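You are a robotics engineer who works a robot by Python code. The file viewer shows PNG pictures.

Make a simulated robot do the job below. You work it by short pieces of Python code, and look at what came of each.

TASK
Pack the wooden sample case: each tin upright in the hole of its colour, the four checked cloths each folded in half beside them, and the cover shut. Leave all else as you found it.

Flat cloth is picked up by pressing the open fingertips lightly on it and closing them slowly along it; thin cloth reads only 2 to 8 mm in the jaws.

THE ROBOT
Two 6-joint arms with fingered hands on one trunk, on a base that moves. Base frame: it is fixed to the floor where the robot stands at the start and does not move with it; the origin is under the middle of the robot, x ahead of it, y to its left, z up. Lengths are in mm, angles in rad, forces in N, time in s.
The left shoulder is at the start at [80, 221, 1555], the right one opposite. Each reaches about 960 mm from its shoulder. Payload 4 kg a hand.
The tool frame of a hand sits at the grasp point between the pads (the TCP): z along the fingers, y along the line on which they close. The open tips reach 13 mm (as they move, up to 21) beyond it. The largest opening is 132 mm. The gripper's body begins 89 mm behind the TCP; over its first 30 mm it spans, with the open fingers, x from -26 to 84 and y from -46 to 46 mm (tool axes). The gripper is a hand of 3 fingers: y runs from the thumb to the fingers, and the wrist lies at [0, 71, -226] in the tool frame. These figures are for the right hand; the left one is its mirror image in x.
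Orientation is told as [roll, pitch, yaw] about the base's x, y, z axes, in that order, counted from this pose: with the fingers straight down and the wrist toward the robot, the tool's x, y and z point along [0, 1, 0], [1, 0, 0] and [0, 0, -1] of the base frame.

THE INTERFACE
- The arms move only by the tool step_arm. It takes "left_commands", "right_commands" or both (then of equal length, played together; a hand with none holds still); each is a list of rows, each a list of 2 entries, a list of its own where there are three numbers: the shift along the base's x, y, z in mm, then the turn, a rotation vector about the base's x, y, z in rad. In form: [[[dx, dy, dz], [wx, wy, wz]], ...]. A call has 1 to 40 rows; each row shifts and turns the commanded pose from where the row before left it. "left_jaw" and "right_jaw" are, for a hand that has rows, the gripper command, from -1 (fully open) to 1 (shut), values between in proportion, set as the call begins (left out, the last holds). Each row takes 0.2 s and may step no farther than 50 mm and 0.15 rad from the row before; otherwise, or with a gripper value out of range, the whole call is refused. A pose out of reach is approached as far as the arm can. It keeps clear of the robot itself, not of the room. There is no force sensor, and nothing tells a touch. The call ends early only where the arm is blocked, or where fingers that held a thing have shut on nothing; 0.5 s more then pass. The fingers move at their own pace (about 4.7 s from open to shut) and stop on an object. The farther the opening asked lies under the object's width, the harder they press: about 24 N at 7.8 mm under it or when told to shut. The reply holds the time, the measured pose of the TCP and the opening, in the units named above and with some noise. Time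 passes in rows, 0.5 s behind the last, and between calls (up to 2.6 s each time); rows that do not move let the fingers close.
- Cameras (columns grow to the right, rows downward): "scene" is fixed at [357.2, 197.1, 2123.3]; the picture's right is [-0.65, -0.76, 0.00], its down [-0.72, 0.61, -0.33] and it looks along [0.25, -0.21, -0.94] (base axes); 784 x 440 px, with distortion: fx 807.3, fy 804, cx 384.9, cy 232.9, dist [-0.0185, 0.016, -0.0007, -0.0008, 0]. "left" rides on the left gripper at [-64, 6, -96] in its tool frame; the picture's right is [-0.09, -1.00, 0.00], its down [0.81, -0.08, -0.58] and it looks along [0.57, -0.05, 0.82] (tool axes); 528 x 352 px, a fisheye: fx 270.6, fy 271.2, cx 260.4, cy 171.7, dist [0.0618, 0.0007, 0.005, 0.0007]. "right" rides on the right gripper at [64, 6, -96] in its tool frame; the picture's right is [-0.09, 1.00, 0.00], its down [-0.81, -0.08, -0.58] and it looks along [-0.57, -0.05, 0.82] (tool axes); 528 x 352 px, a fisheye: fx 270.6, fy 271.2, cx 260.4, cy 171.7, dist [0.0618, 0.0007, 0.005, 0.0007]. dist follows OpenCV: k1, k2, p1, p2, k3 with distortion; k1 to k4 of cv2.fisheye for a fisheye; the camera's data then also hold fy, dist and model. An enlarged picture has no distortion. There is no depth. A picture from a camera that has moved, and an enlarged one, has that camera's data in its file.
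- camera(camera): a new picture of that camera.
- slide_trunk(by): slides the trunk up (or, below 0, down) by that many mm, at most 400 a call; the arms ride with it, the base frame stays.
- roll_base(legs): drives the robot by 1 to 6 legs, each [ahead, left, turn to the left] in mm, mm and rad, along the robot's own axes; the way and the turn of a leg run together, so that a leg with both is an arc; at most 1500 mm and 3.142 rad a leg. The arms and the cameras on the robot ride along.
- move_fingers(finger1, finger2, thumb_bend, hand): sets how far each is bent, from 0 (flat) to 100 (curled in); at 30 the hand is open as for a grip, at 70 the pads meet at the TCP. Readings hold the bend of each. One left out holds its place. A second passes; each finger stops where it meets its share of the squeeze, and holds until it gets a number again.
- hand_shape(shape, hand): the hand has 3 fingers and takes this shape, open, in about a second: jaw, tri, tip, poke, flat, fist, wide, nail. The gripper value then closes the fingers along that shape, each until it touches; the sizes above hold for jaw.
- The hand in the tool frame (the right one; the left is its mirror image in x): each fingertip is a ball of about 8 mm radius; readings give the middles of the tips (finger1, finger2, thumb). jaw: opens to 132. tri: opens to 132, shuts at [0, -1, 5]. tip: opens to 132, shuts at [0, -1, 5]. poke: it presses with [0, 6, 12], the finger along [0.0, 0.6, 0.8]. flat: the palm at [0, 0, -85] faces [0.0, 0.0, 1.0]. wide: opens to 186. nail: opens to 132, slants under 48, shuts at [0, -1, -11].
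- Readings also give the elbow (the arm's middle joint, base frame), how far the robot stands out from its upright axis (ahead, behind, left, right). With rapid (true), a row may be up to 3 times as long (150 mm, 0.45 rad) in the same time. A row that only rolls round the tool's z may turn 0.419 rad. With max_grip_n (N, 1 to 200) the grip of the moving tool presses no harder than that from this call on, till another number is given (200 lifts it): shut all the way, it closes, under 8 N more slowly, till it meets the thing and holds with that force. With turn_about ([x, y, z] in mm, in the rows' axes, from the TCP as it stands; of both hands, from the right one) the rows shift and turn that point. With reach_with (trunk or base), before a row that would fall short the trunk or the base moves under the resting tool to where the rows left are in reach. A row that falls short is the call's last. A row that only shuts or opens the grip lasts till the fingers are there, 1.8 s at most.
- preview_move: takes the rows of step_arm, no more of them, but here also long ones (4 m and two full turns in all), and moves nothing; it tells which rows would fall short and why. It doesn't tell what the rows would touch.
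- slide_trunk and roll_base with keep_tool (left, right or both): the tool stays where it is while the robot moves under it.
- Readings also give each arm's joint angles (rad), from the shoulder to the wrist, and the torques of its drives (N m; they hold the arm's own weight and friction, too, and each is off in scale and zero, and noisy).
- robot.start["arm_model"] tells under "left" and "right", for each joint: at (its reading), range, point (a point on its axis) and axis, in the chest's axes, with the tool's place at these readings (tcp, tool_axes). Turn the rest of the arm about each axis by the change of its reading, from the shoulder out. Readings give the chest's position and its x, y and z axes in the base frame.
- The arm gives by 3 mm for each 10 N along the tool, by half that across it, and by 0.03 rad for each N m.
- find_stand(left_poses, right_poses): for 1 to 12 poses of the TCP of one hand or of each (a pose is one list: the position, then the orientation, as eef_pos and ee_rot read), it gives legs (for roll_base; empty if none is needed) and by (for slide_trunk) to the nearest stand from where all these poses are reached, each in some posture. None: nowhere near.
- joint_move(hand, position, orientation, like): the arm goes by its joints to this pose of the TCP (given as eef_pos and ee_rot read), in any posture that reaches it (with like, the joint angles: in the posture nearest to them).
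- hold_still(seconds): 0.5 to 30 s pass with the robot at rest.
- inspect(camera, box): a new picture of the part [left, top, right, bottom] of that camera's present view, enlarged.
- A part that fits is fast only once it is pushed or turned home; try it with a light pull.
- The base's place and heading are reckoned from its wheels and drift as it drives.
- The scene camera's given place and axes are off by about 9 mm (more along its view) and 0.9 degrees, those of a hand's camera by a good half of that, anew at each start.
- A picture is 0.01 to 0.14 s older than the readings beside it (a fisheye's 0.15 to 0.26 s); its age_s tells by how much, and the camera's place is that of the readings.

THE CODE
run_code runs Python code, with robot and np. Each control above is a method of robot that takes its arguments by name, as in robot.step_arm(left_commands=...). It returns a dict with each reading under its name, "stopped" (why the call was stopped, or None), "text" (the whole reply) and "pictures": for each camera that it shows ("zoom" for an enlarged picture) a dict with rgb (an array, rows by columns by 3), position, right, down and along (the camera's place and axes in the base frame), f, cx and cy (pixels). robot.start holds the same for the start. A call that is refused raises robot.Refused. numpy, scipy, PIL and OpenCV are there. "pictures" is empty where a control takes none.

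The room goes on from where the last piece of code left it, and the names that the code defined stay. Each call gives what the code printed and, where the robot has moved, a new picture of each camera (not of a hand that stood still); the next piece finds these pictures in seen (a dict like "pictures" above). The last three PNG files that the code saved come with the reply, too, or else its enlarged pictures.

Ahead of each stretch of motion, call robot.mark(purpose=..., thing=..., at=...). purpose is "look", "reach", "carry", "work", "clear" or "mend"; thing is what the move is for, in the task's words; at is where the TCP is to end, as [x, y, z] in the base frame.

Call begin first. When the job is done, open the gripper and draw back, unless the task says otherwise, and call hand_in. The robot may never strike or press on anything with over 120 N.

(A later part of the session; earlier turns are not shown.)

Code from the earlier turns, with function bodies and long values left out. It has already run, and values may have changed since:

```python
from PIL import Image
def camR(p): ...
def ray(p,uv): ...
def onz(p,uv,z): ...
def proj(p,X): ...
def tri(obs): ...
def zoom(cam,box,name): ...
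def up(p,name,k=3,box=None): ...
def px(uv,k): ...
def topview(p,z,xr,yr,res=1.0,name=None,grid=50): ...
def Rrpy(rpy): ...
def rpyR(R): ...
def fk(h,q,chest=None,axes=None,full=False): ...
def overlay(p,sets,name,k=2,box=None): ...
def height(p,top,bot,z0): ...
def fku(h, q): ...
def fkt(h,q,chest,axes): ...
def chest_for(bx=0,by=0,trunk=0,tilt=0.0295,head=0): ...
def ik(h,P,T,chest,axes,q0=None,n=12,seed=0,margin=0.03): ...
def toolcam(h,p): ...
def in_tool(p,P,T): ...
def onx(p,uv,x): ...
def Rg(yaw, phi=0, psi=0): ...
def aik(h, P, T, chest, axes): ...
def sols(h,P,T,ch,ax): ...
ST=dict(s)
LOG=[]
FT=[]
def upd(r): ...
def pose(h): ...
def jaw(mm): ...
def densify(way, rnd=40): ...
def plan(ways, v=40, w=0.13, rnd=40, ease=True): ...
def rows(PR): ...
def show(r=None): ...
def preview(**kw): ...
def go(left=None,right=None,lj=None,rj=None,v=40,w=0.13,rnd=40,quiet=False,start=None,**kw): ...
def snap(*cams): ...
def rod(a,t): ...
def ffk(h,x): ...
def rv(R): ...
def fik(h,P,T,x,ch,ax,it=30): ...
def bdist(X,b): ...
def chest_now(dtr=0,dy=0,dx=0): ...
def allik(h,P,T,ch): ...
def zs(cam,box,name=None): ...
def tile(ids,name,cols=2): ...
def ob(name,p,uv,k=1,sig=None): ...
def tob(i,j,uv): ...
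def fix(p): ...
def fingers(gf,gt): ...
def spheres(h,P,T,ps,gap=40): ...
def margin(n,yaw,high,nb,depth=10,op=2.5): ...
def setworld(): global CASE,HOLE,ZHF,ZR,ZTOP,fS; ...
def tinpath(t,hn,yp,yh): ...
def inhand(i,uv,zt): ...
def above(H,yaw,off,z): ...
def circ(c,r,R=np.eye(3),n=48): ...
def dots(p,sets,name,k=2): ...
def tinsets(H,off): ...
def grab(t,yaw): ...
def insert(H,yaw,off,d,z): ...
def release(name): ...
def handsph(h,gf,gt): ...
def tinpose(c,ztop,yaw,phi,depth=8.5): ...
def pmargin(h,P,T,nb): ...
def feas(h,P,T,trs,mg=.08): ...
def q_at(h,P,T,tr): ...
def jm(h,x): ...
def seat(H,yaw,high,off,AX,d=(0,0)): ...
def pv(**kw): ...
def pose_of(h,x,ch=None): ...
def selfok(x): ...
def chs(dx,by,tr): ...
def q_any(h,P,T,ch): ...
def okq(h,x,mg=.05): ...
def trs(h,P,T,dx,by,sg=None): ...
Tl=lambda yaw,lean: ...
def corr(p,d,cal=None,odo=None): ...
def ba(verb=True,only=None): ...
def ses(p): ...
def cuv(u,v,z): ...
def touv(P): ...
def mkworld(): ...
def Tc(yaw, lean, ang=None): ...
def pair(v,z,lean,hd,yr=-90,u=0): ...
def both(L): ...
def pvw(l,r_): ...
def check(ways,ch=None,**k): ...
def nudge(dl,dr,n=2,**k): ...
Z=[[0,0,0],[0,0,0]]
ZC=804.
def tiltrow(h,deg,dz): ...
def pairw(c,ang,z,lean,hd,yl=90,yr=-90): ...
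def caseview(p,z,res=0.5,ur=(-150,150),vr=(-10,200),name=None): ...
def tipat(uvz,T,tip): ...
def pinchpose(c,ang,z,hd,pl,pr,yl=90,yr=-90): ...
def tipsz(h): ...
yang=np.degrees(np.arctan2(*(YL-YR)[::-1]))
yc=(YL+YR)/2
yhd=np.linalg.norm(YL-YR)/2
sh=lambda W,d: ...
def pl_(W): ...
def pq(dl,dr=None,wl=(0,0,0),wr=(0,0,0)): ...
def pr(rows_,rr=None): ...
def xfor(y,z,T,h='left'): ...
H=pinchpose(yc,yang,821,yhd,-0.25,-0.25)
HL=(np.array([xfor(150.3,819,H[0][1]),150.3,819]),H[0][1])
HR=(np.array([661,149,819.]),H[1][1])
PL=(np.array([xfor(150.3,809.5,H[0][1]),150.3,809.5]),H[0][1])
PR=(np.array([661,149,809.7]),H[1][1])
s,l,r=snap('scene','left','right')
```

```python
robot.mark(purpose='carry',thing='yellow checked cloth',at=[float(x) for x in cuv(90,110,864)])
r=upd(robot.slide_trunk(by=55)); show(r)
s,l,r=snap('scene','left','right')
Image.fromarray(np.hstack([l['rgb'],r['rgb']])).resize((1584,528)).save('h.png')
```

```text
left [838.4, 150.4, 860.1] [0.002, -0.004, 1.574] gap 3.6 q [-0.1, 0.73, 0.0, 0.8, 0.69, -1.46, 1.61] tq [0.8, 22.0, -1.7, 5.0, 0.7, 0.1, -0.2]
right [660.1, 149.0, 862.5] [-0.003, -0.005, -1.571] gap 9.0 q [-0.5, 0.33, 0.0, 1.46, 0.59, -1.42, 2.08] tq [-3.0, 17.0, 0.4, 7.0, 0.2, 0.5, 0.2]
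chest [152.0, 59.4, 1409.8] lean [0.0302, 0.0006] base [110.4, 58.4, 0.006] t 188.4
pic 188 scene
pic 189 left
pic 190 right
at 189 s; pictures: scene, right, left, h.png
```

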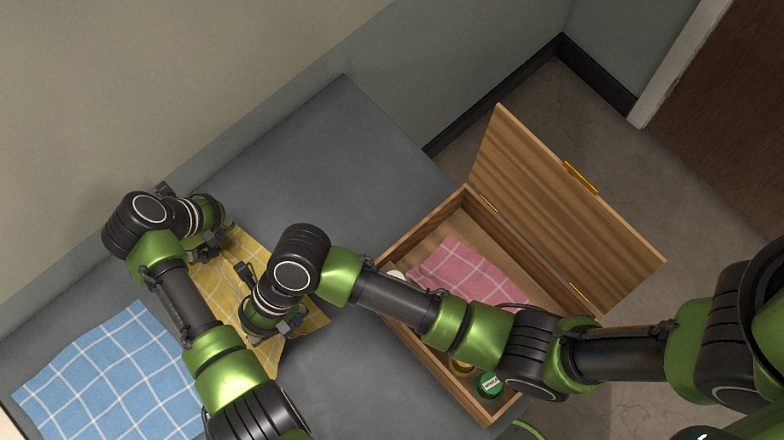

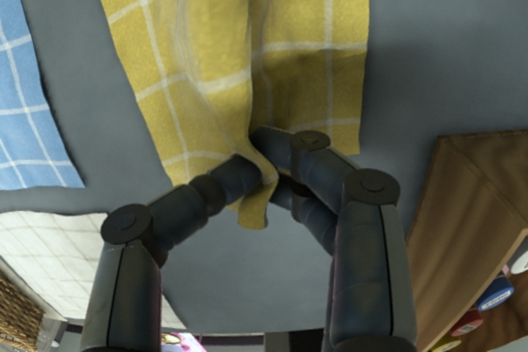

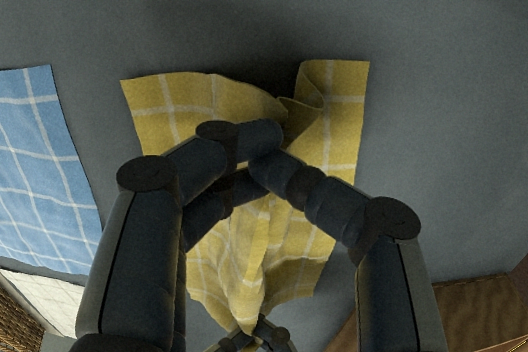

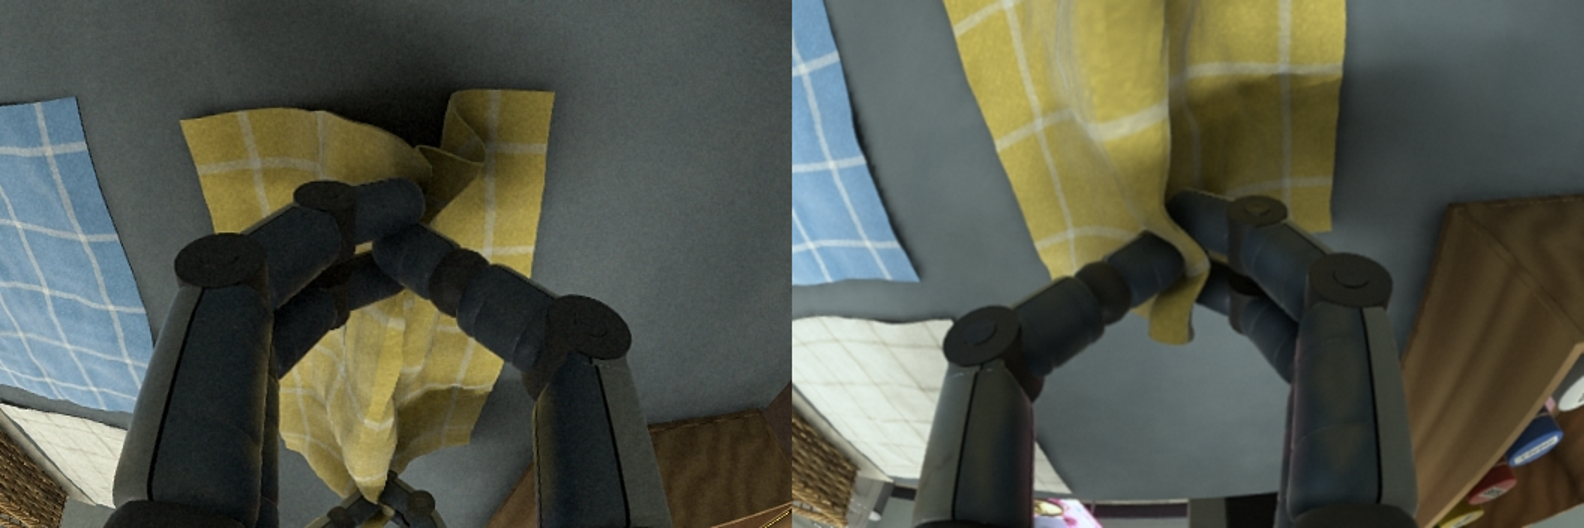

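```python
z1=zs('left',[170,40,400,260]); z2=zs('scene',[160,190,340,390],'z2.png')
Image.fromarray(np.clip(255*(z1['rgb']/255.)**0.6,0,255).astype(np.uint8)).resize((1056,1056),Image.BICUBIC).save('z1.png')
r=upd(robot.hold_still(seconds=0.5)); show(r)
```

```text
zoom 191 left [170, 40, 400, 260] (528, 528, 3) 545.6
zoom 192 scene [160, 190, 340, 390] (443, 784, 3) 1779.9
left [838.2, 150.3, 860.3] [0.002, -0.004, 1.574] gap 2.7 q [-0.1, 0.73, 0.0, 0.8, 0.69, -1.46, 1.61] tq [0.7, 22.4, -1.2, 5.5, 0.8, 0.1, -0.2]
right [660.1, 148.6, 862.6] [-0.003, -0.005, -1.571] gap 9.0 q [-0.5, 0.33, 0.0, 1.46, 0.59, -1.42, 2.08] tq [-2.7, 17.2, 0.4, 7.2, 0.2, 0.6, 0.1]
chest [151.7, 59.3, 1409.8] lean [0.03, 0.0005] base [110.5, 58.4, 0.006] t 189.4
at 189 s; pictures: scene, z2.png, z1.png
```

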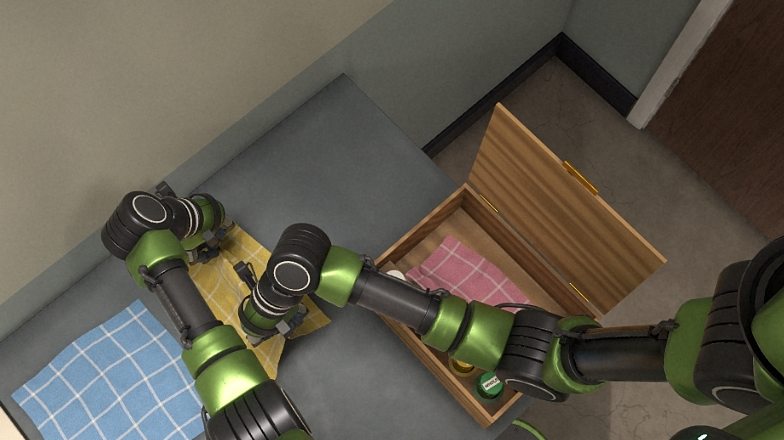

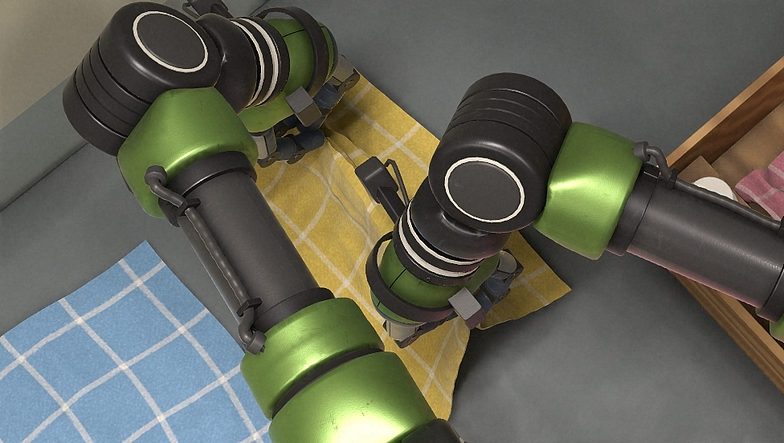

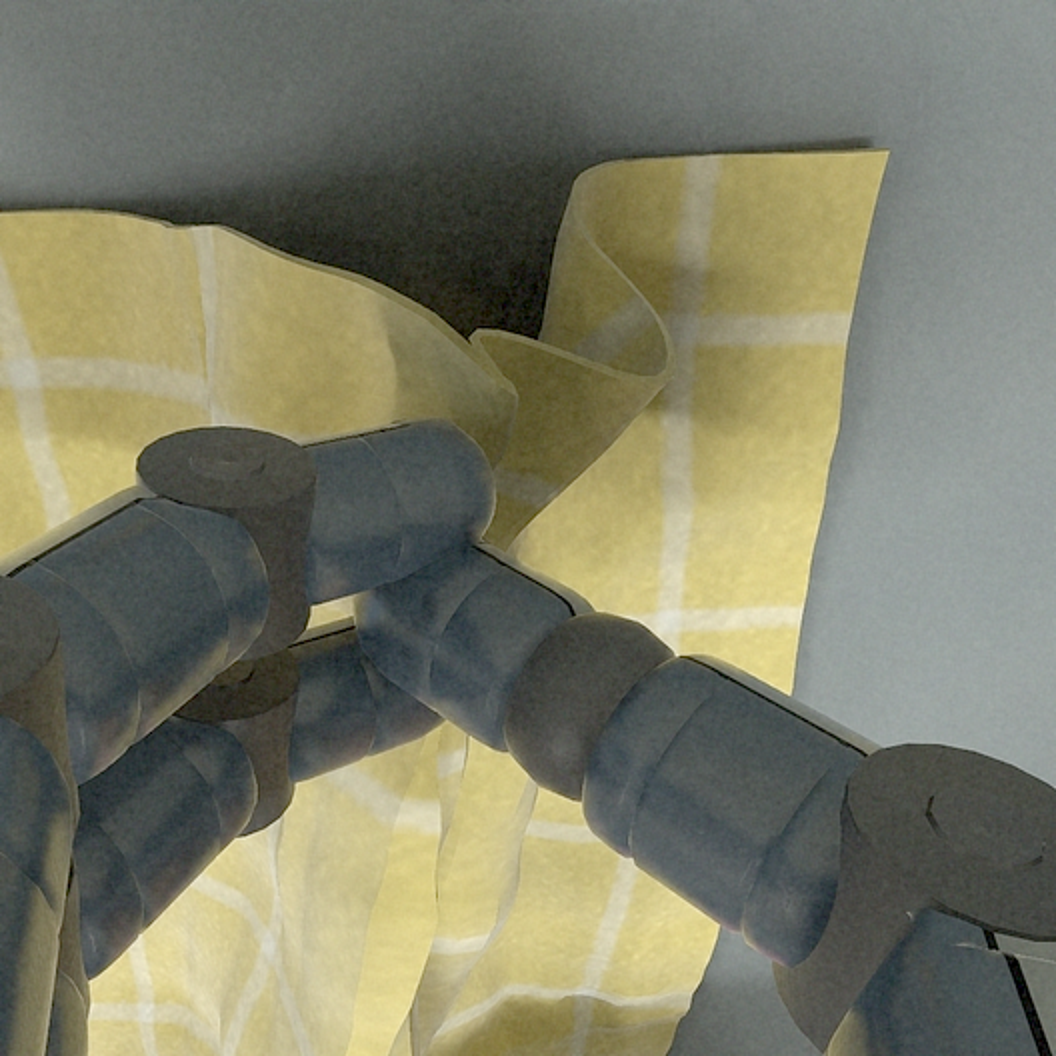

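```python
l,r=snap('left','right')
Image.fromarray(np.hstack([topview(fix(LOG[186]),ZC,(600,920),(0,320),res=0.5),topview(fix(l),ZC,(600,920),(0,320),res=0.5)])).save('t.png')
print(ST['left_fingertips'],ST['left_bend'])
z=zs('scene',[185,200,275,290],'z2.png')
z3=zs('right',[130,0,400,120],'z3.png')
```

```text
pic 193 left
pic 194 right
[[-12.2, 3.2, 3.0], [12.3, 3.1, 2.2], [0.2, 0.7, -1.3]] [73.0, 73.0, 79.0]
zoom 195 scene [185, 200, 275, 290] (443, 784, 3) 3958.1
zoom 196 right [130, 0, 400, 120] (528, 528, 3) 434.4
at 189 s; pictures: t.png, z2.png, z3.png
```

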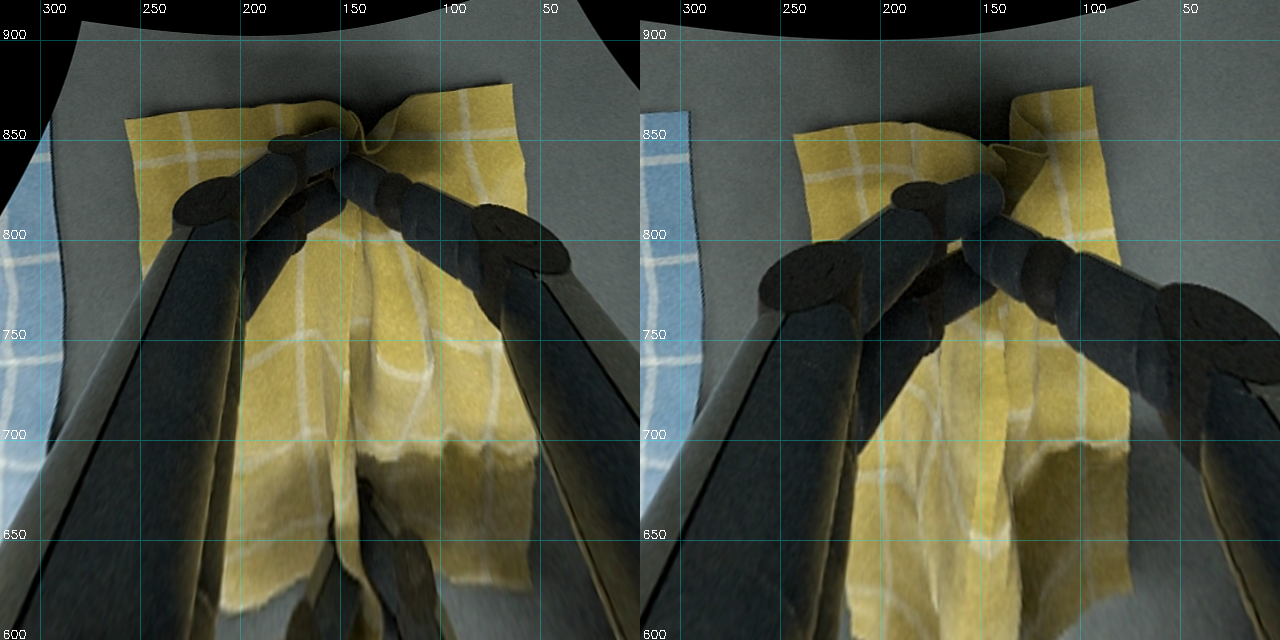

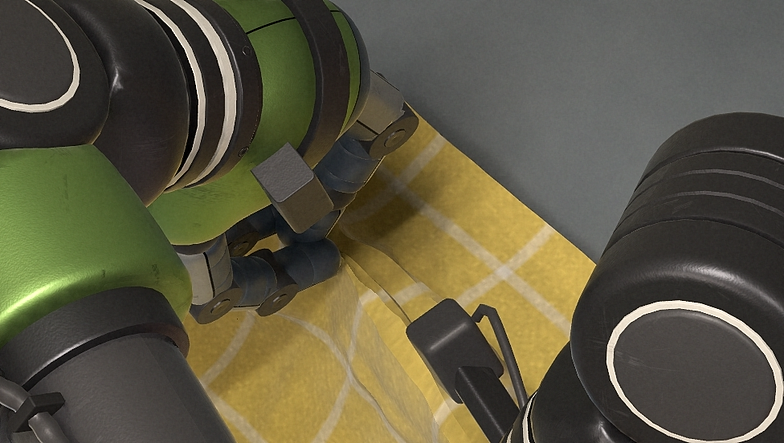

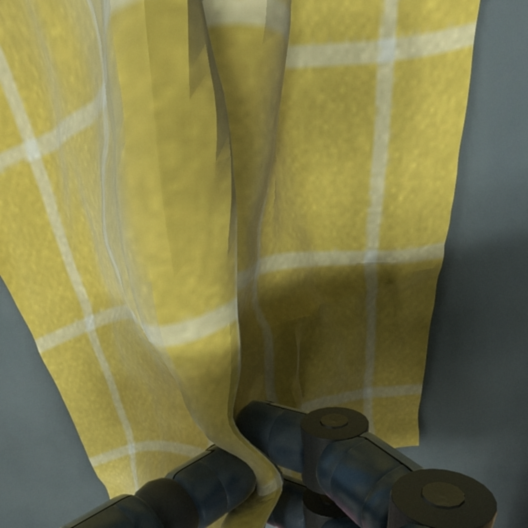

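```python
for i in range(2):
    r=upd(robot.hold_still(seconds=1.0)); print(ST['left_finger_gap'],ST['left_fingertips'],ST['left_bend'],ST['right_finger_gap'],ST['right_fingertips'])
z1=zs('left',[170,40,400,260])
Image.fromarray(np.hstack([np.clip(255*(z['rgb']/255.)**0.6,0,255).astype(np.uint8) for z in (LOG[191],z1)])).save('z1.png')
print([f for f in FT if f[1]<7][-14:])
```

```text
2.7 [[-12.2, 3.2, 3.0], [12.3, 3.1, 2.2], [0.2, 0.7, -1.3]] [73.0, 73.0, 79.0] 9.0 [[11.4, 10.2, 2.8], [-12.6, 9.9, 2.4], [-0.5, -1.7, -1.3]]
2.7 [[-12.2, 3.2, 3.0], [12.3, 3.1, 2.2], [0.2, 0.7, -1.3]] [73.0, 73.0, 79.0] 9.0 [[11.4, 10.2, 2.8], [-12.6, 9.9, 2.4], [-0.5, -1.7, -1.3]]
zoom 197 left [170, 40, 400, 260] (528, 528, 3) 545.6
[('left', 0.3, [[-12.6, 21.5, 4.9], [11.2, 7.0, 4.8], [-0.4, -1.8, 3.1]], [62.0, 70.0, 70.0]), ('left', 0.0, [[-11.6, 7.9, 3.3], [12.7, 3.4, 3.5], [0.0, 4.0, 1.4]], [71.0, 72.0, 70.0]), ('right', 5.5, [[12.1, 9.7, 4.5], [-12.2, 13.8, 2.8], [0.4, 1.1, 1.3]], [70.0, 67.0, 73.0]), ('left', 3.6, [[-12.0, 4.7, 2.3], [12.3, 3.1, 2.2], [0.2, 0.7, -1.3]], [72.0, 73.0, 79.0]), ('left', 2.7, [[-12.2, 3.2, 3.0], [12.3, 3.1, 2.2], [0.2, 0.7, -1.3]], [73.0, 73.0, 79.0]), ('left', 2.7, [[-12.2, 3.2, 3.0], [12.3, 3.1, 2.2], [0.2, 0.7, -1.3]], [73.0, 73.0, 79.0]), ('left', 2.7, [[-12.2, 3.2, 3.0], [12.3, 3.1, 2.2], [0.2, 0.7, -1.3]], [73.0, 73.0, 79.0])]
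at 191 s; pictures: scene, z1.png
```

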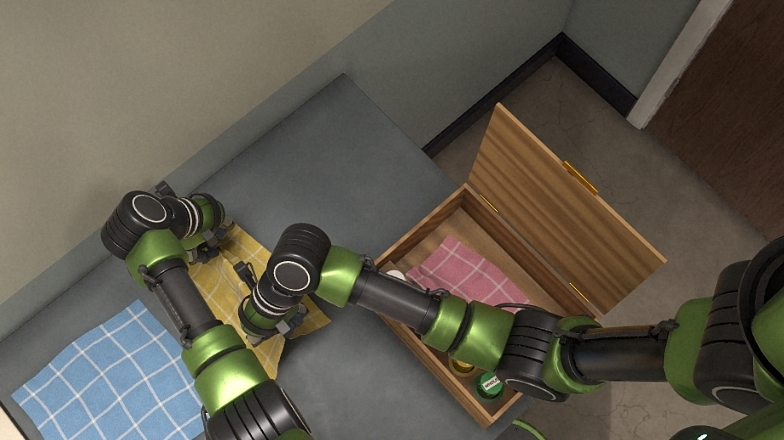

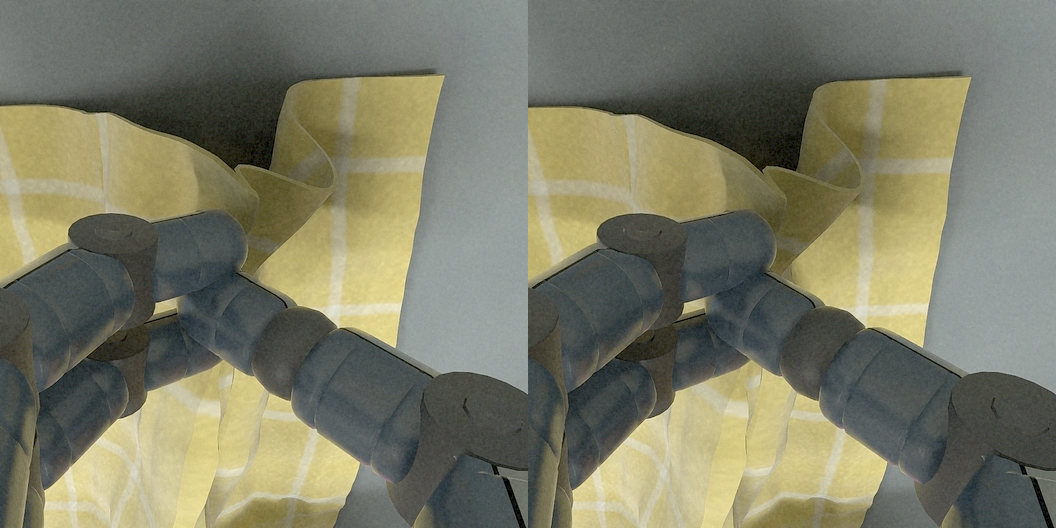

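```python
r=upd(robot.slide_trunk(by=118)); show(r)
s,l,r=snap('scene','left','right')
Image.fromarray(np.hstack([l['rgb'],r['rgb']])).resize((1584,528)).save('h.png')
z=zs('scene',[140,190,340,400],'z2.png')
```

```text
left [836.8, 150.5, 957.3] [-0.014, -0.002, 1.578] gap 0.0 q [-0.1, 0.7, 0.0, 0.88, 0.69, -1.47, 1.62] tq [1.2, 22.3, -1.8, 4.5, 0.8, 0.2, -0.2]
right [658.9, 148.8, 957.5] [0.0, -0.012, -1.571] gap 8.8 q [-0.51, 0.32, 0.0, 1.47, 0.58, -1.42, 2.09] tq [-3.0, 17.4, -0.6, 7.0, 0.1, 0.7, 0.2]
chest [154.0, 59.3, 1503.6] lean [0.0297, 0.0005] base [110.4, 58.4, 0.006] t 193.3
STOPPED the held thing left the tool; the commanded pose is now the measured one
pic 198 scene
pic 199 left
pic 200 right
zoom 201 scene [140, 190, 340, 400] (443, 784, 3) 1694.3
at 195 s; pictures: scene, right, left, h.png, z2.png
```

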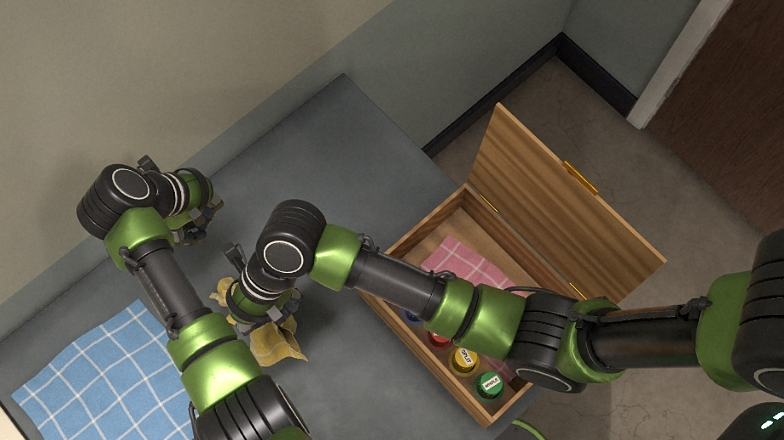

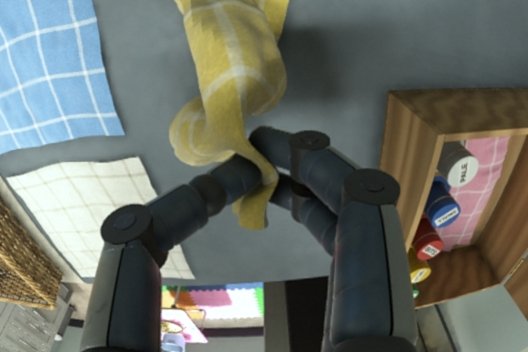

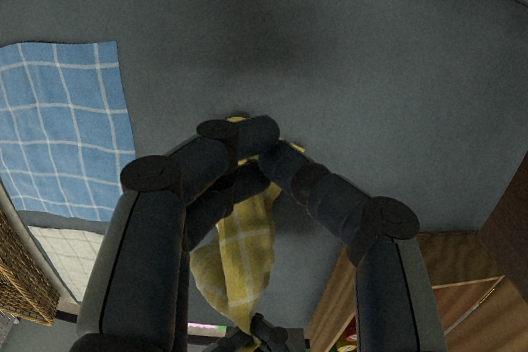

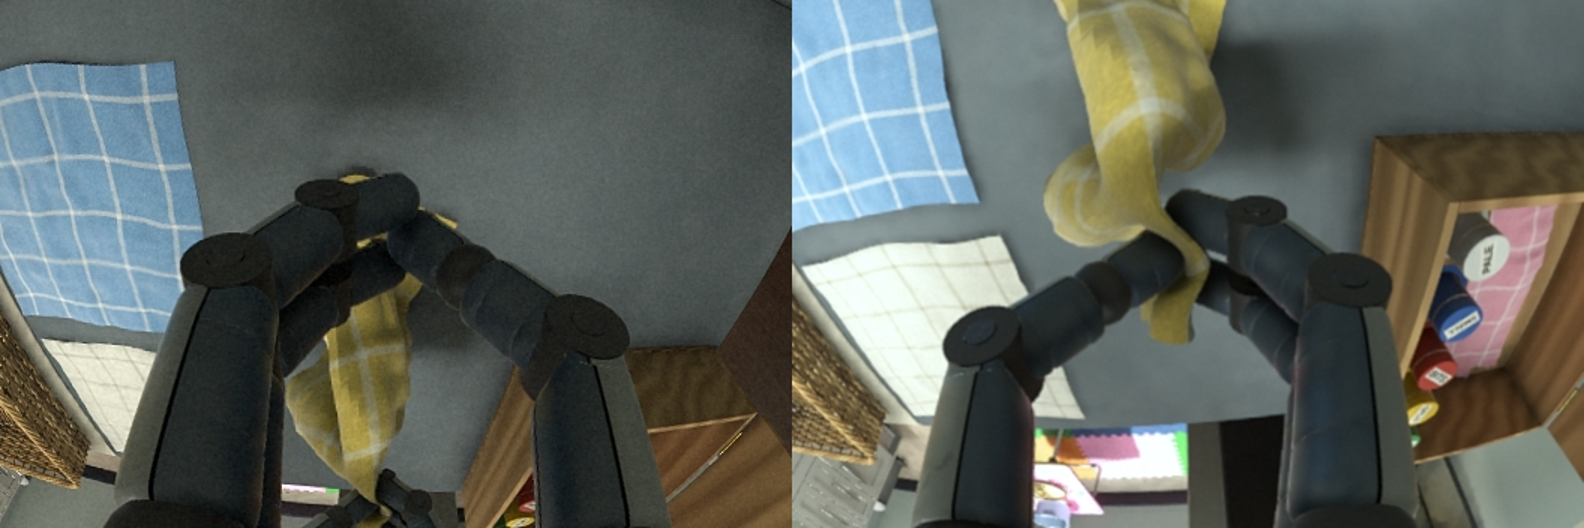

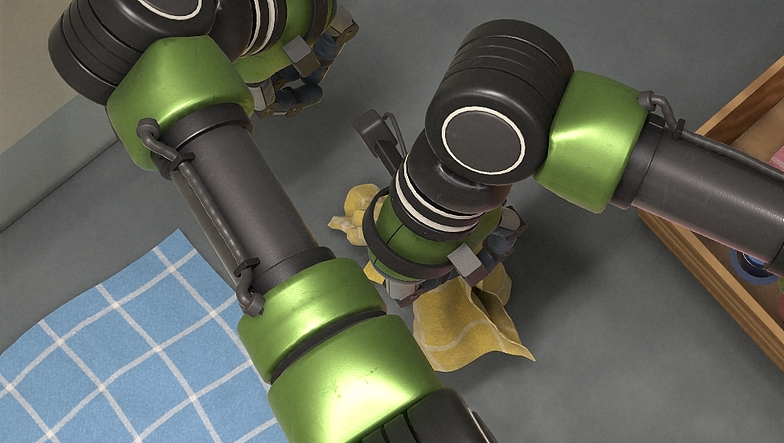

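```python
g=lambda im,p=0.65: np.clip(255*(im/255.)**p,0,255).astype(np.uint8)
z1=zs('left',[170,100,340,352]); z2=zs('right',[140,0,330,200]); z3=zs('scene',[195,265,320,380],'z3.png')
Image.fromarray(g(z1['rgb'])).resize((1000,1000),Image.BICUBIC).save('z1.png')
Image.fromarray(z2['rgb']).resize((1000,1000),Image.BICUBIC).save('z2.png')
```

```text
zoom 202 left [170, 100, 340, 352] (528, 528, 3) 497.1
zoom 203 right [140, 0, 330, 200] (528, 528, 3) 607.8
zoom 204 scene [195, 265, 320, 380] (443, 784, 3) 3091.2
at 195 s; pictures: z3.png, z1.png, z2.png
```

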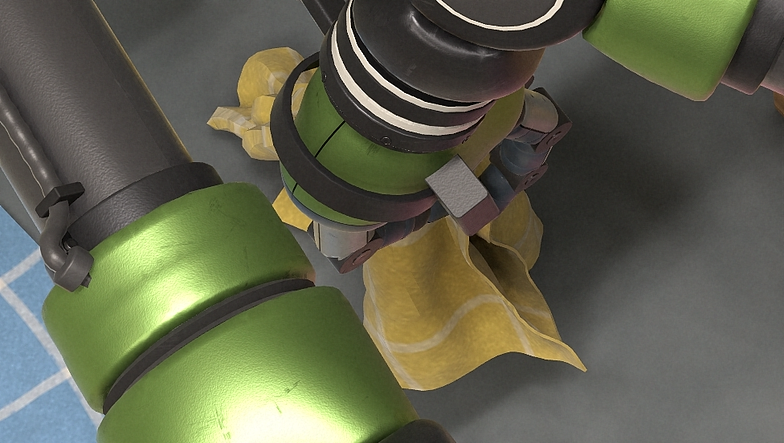

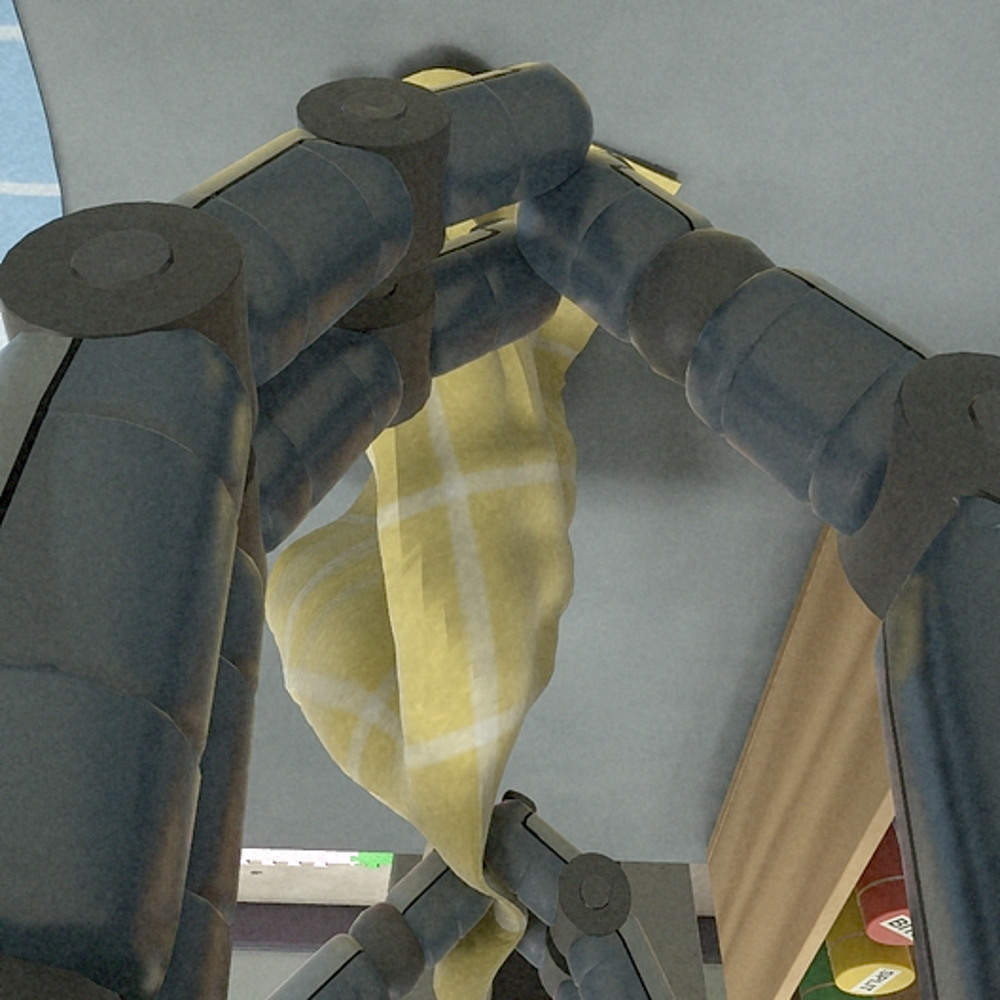

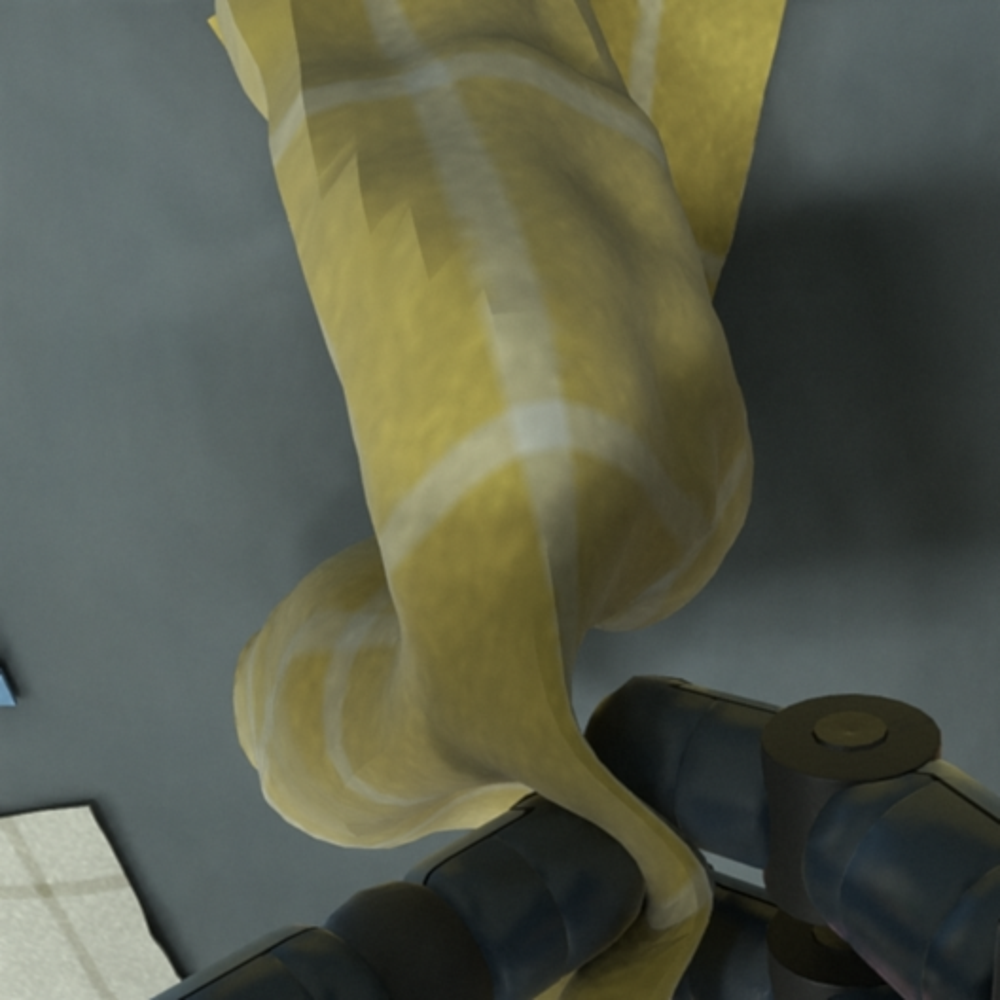

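```python
robot.mark(purpose='mend',thing='yellow checked cloth (slipped from the left pinch)',at=[800.,152.,815.])
r=upd(robot.step_arm(left_commands=[Z]*3,left_jaw=jaw(60))); show(r)
l=snap('left')
z1=zs('left',[190,90,340,260])
Image.fromarray(g(z1['rgb'])).resize((1000,1000),Image.BICUBIC).save('z1.png')
topview(fix(z1),812,(640,840),(60,260),res=0.25,name='t.png',grid=25)
```

```text
left [838.1, 150.2, 957.0] [-0.017, -0.005, 1.58] gap 59.0 q [-0.1, 0.7, 0.0, 0.9, 0.69, -1.48, 1.64] tq [0.9, 21.2, -1.6, 5.2, 0.9, 0.1, -0.1]
right [658.9, 148.7, 956.9] [-0.004, -0.014, -1.573] gap 8.8 q [-0.51, 0.32, 0.0, 1.48, 0.58, -1.43, 2.1] tq [-2.2, 16.4, -0.4, 8.1, 0.1, 0.6, 0.0]
chest [154.4, 59.4, 1498.5] lean [0.03, 0.0005] base [110.5, 58.4, 0.006] t 196.7
pic 205 left
zoom 206 left [190, 90, 340, 260] (528, 528, 3) 799.8
at 197 s; pictures: scene, left, z1.png, t.png
```

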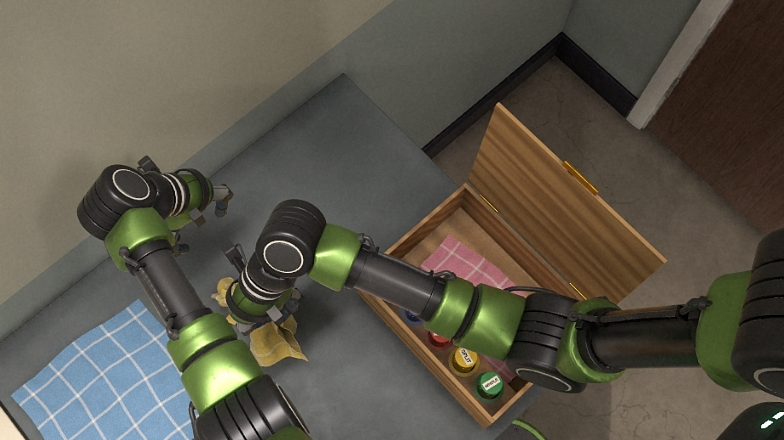

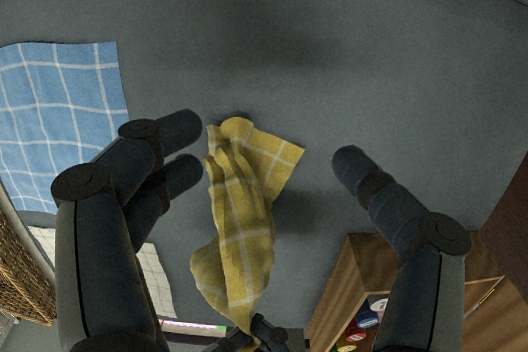

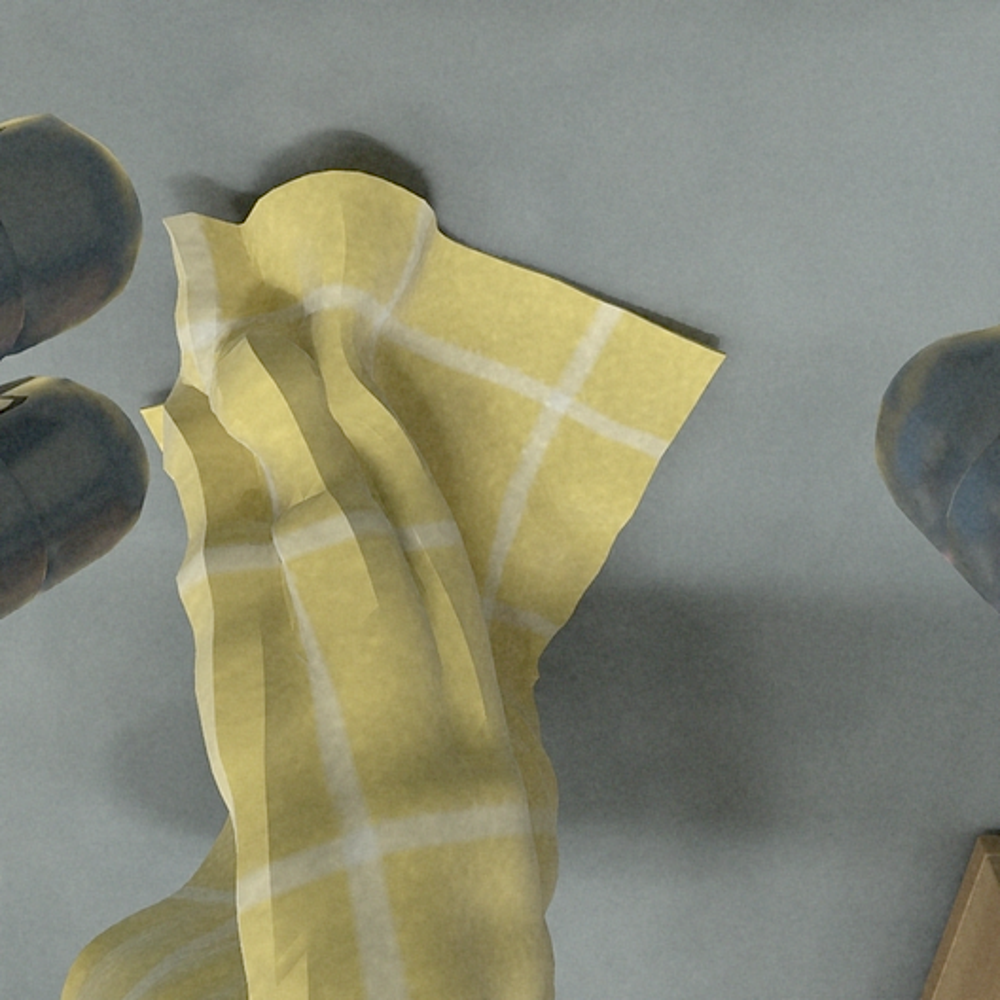

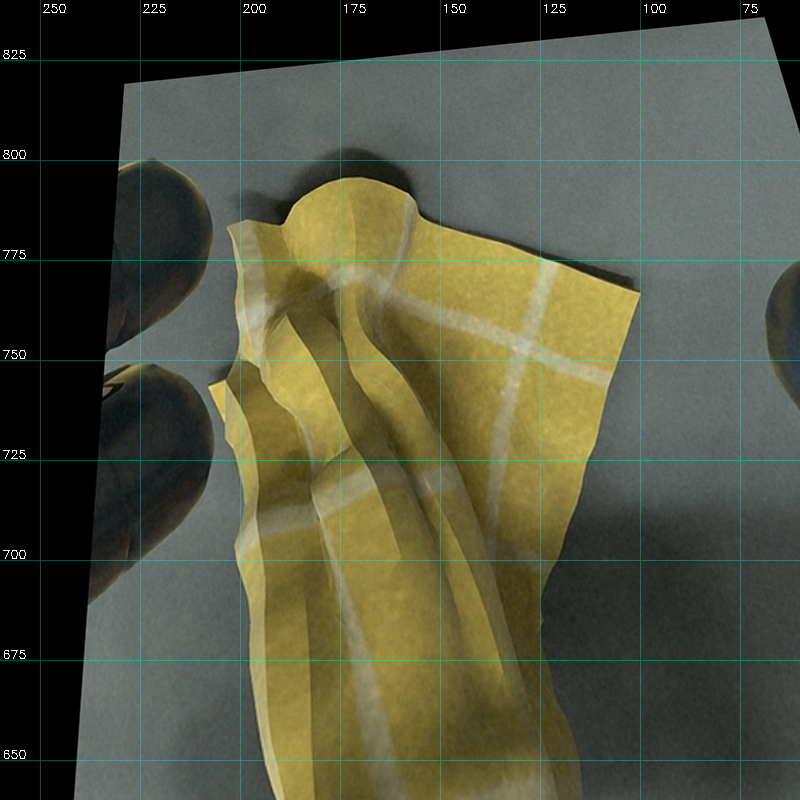

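```python
z3=zs('scene',[200,268,256,318],'z3.png')
z4=zs('left',[198,108,262,180])
Image.fromarray(g(z4['rgb'])).resize((1056,1056),Image.BICUBIC).save('z1.png')
Image.fromarray(z3['rgb']).resize((1568,886),Image.BICUBIC).save('z3.png')
```

```text
zoom 207 scene [200, 268, 256, 318] (443, 784, 3) 7116.5
zoom 208 left [198, 108, 262, 180] (528, 528, 3) 1933.6
at 197 s; pictures: z1.png, z3.png
```

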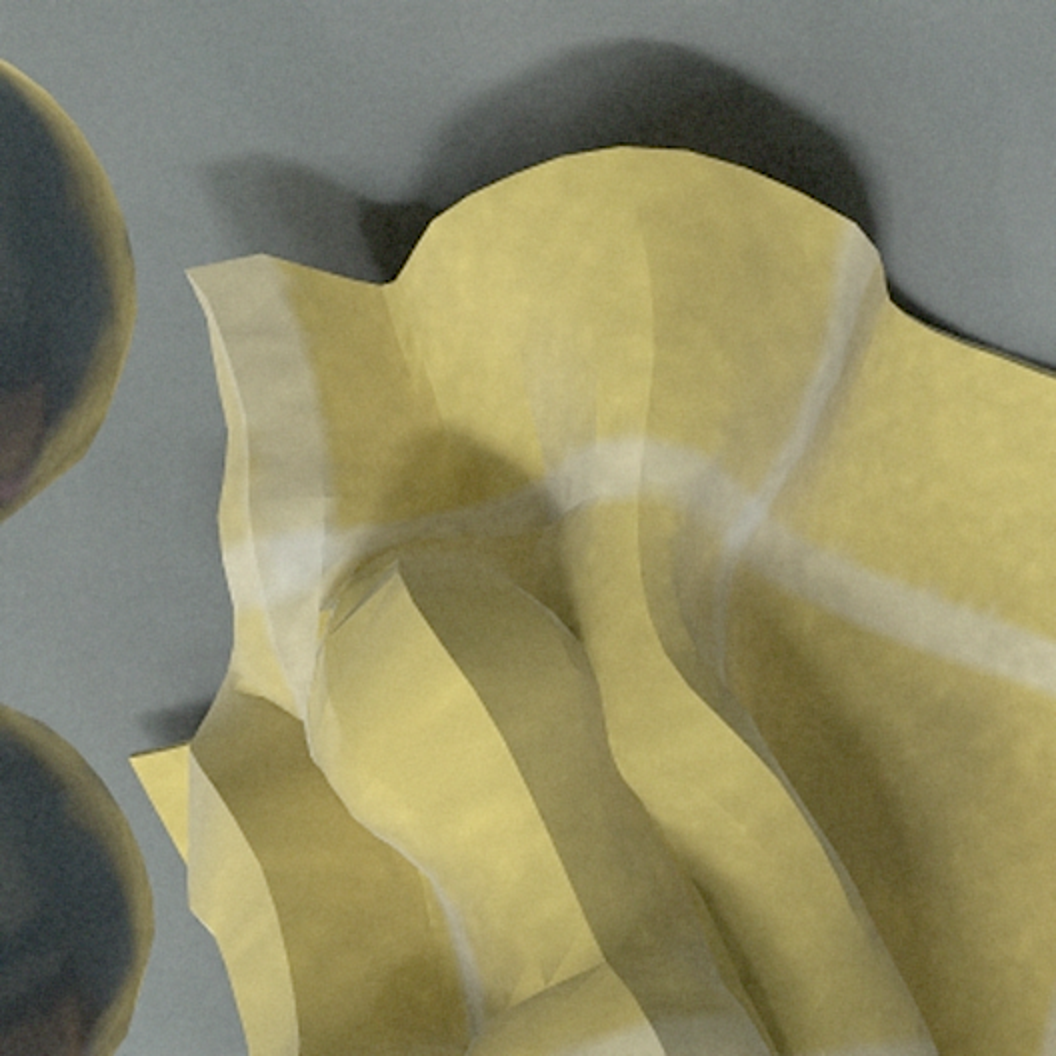

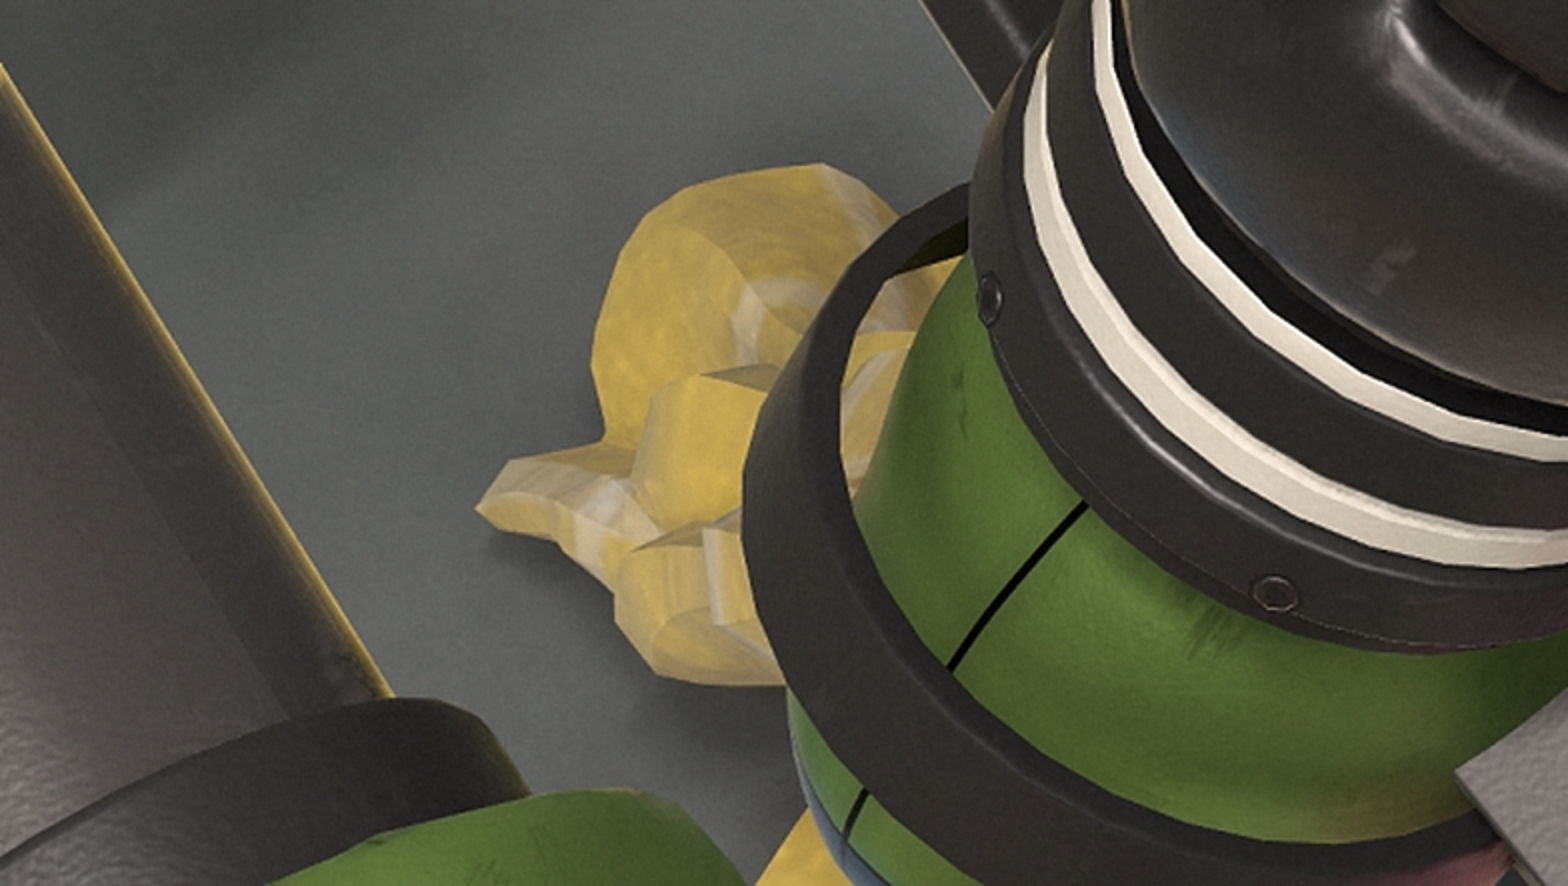

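```python
a,b=fix(LOG[208]),fix(LOG[207])
for n,ua,ub in [('tip',(187,270),(476,510)),('tip2',(262,254),(510,461)),('valley',(385,286),(603,443)),('pleat',(398,565),(703,376)),('cross',(290,570),(605,510)),('dome',(622,146),(680,190)),('line2',(855,222),(822,163)),('kink',(236,690),(620,570))]:
    X,e=tri([(a,px(ua,2)),(b,px(ub,2))]); print(n,X.round(1),e)
print(onz(a,px((130,757),2),804))
a,b=fix(LOG[202]),fix(LOG[203])
for n,ua,ub in [('c2',(487,735),(543,425)),('c3',(455,487),(433,73))]:
    X,e=tri([(a,px(ua,1000/528)),(b,px(ub,1000/528))]); print(n,X.round(1),e)
```

```text
tip [786.9 203.8 818.5] [1.7, 1.7]
tip2 [788.6 198.7 818.8] [1.6, 1.6]
valley [785.6 190.9 815.5] [1.6, 1.6]
pleat [777.4 183.4 839.9] [1.8, 1.8]
cross [773.9 194.5 834.8] [1.7, 1.7]
dome [799.4 173.  821. ] [0.6, 0.6]
line2 [794.1 159.2 817.2] [1.2, 1.2]
kink [767.  197.1 839.2] [1.4, 1.4]
[738.53 209.53 804.  ]
c2 [705.3 148.1 949.8] [0.2, 0.2]
c3 [732.4 159.3 906.1] [0.1, 0.1]
at 197 s; pictures: none, as the robot has not moved
```

```python
Tr=Tc(-90,0,0)
W=[(np.array([594,180,926.]),Tr)]
check({'left':[pose('left'),pose('left')],'right':[pose('right')]+W},gap=10)
print(pv(right=W))
r=go(right=W,v=14)
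s,l,r=snap('scene','left','right')
z1=zs('left',[175,110,335,300])
Image.fromarray(g(z1['rgb'])).resize((1056,1056),Image.BICUBIC).save('z1.png')
z3=zs('scene',[195,265,320,400],'z3.png')
```

```text
left n 3 ikerr 0.0 margin(j,row) (0.53, 5, 3) step 0.00 end [-0.1, 0.69, 0.9, 0.69, -1.48, 1.64] {'room': (37, 16, 0)}
right n 3 ikerr 0.0 margin(j,row) (0.6, 5, 1) step 0.06 end [-0.63, 0.21, 1.55, 0.55, -1.32, 2.17] {}
arm-arm 42 at row 3
every row is in reach
left [838.6, 149.8, 957.6] [-0.019, -0.005, 1.58] gap 59.0 q [-0.1, 0.7, 0.0, 0.89, 0.69, -1.48, 1.64] tq [0.9, 22.2, -1.5, 5.9, 0.9, 0.0, -0.1]
right [595.2, 179.5, 927.3] [0.002, 0.005, -1.569] gap 8.8 q [-0.63, 0.21, 0.0, 1.55, 0.56, -1.32, 2.17] tq [-3.3, 14.3, -0.5, 8.5, 0.2, 0.7, 0.1]
chest [154.0, 59.4, 1498.5] lean [0.0297, 0.0005] base [110.5, 58.4, 0.006] t 198.5
 err right [ 1.2 -0.5  1.3] [0.005, -0.002, 0.002] rows 7
pic 209 scene
pic 210 left
pic 211 right
zoom 212 left [175, 110, 335, 300] (528, 528, 3) 698.4
zoom 213 scene [195, 265, 320, 400] (443, 784, 3) 2634.6
at 199 s; pictures: scene, right, z1.png, z3.png
```

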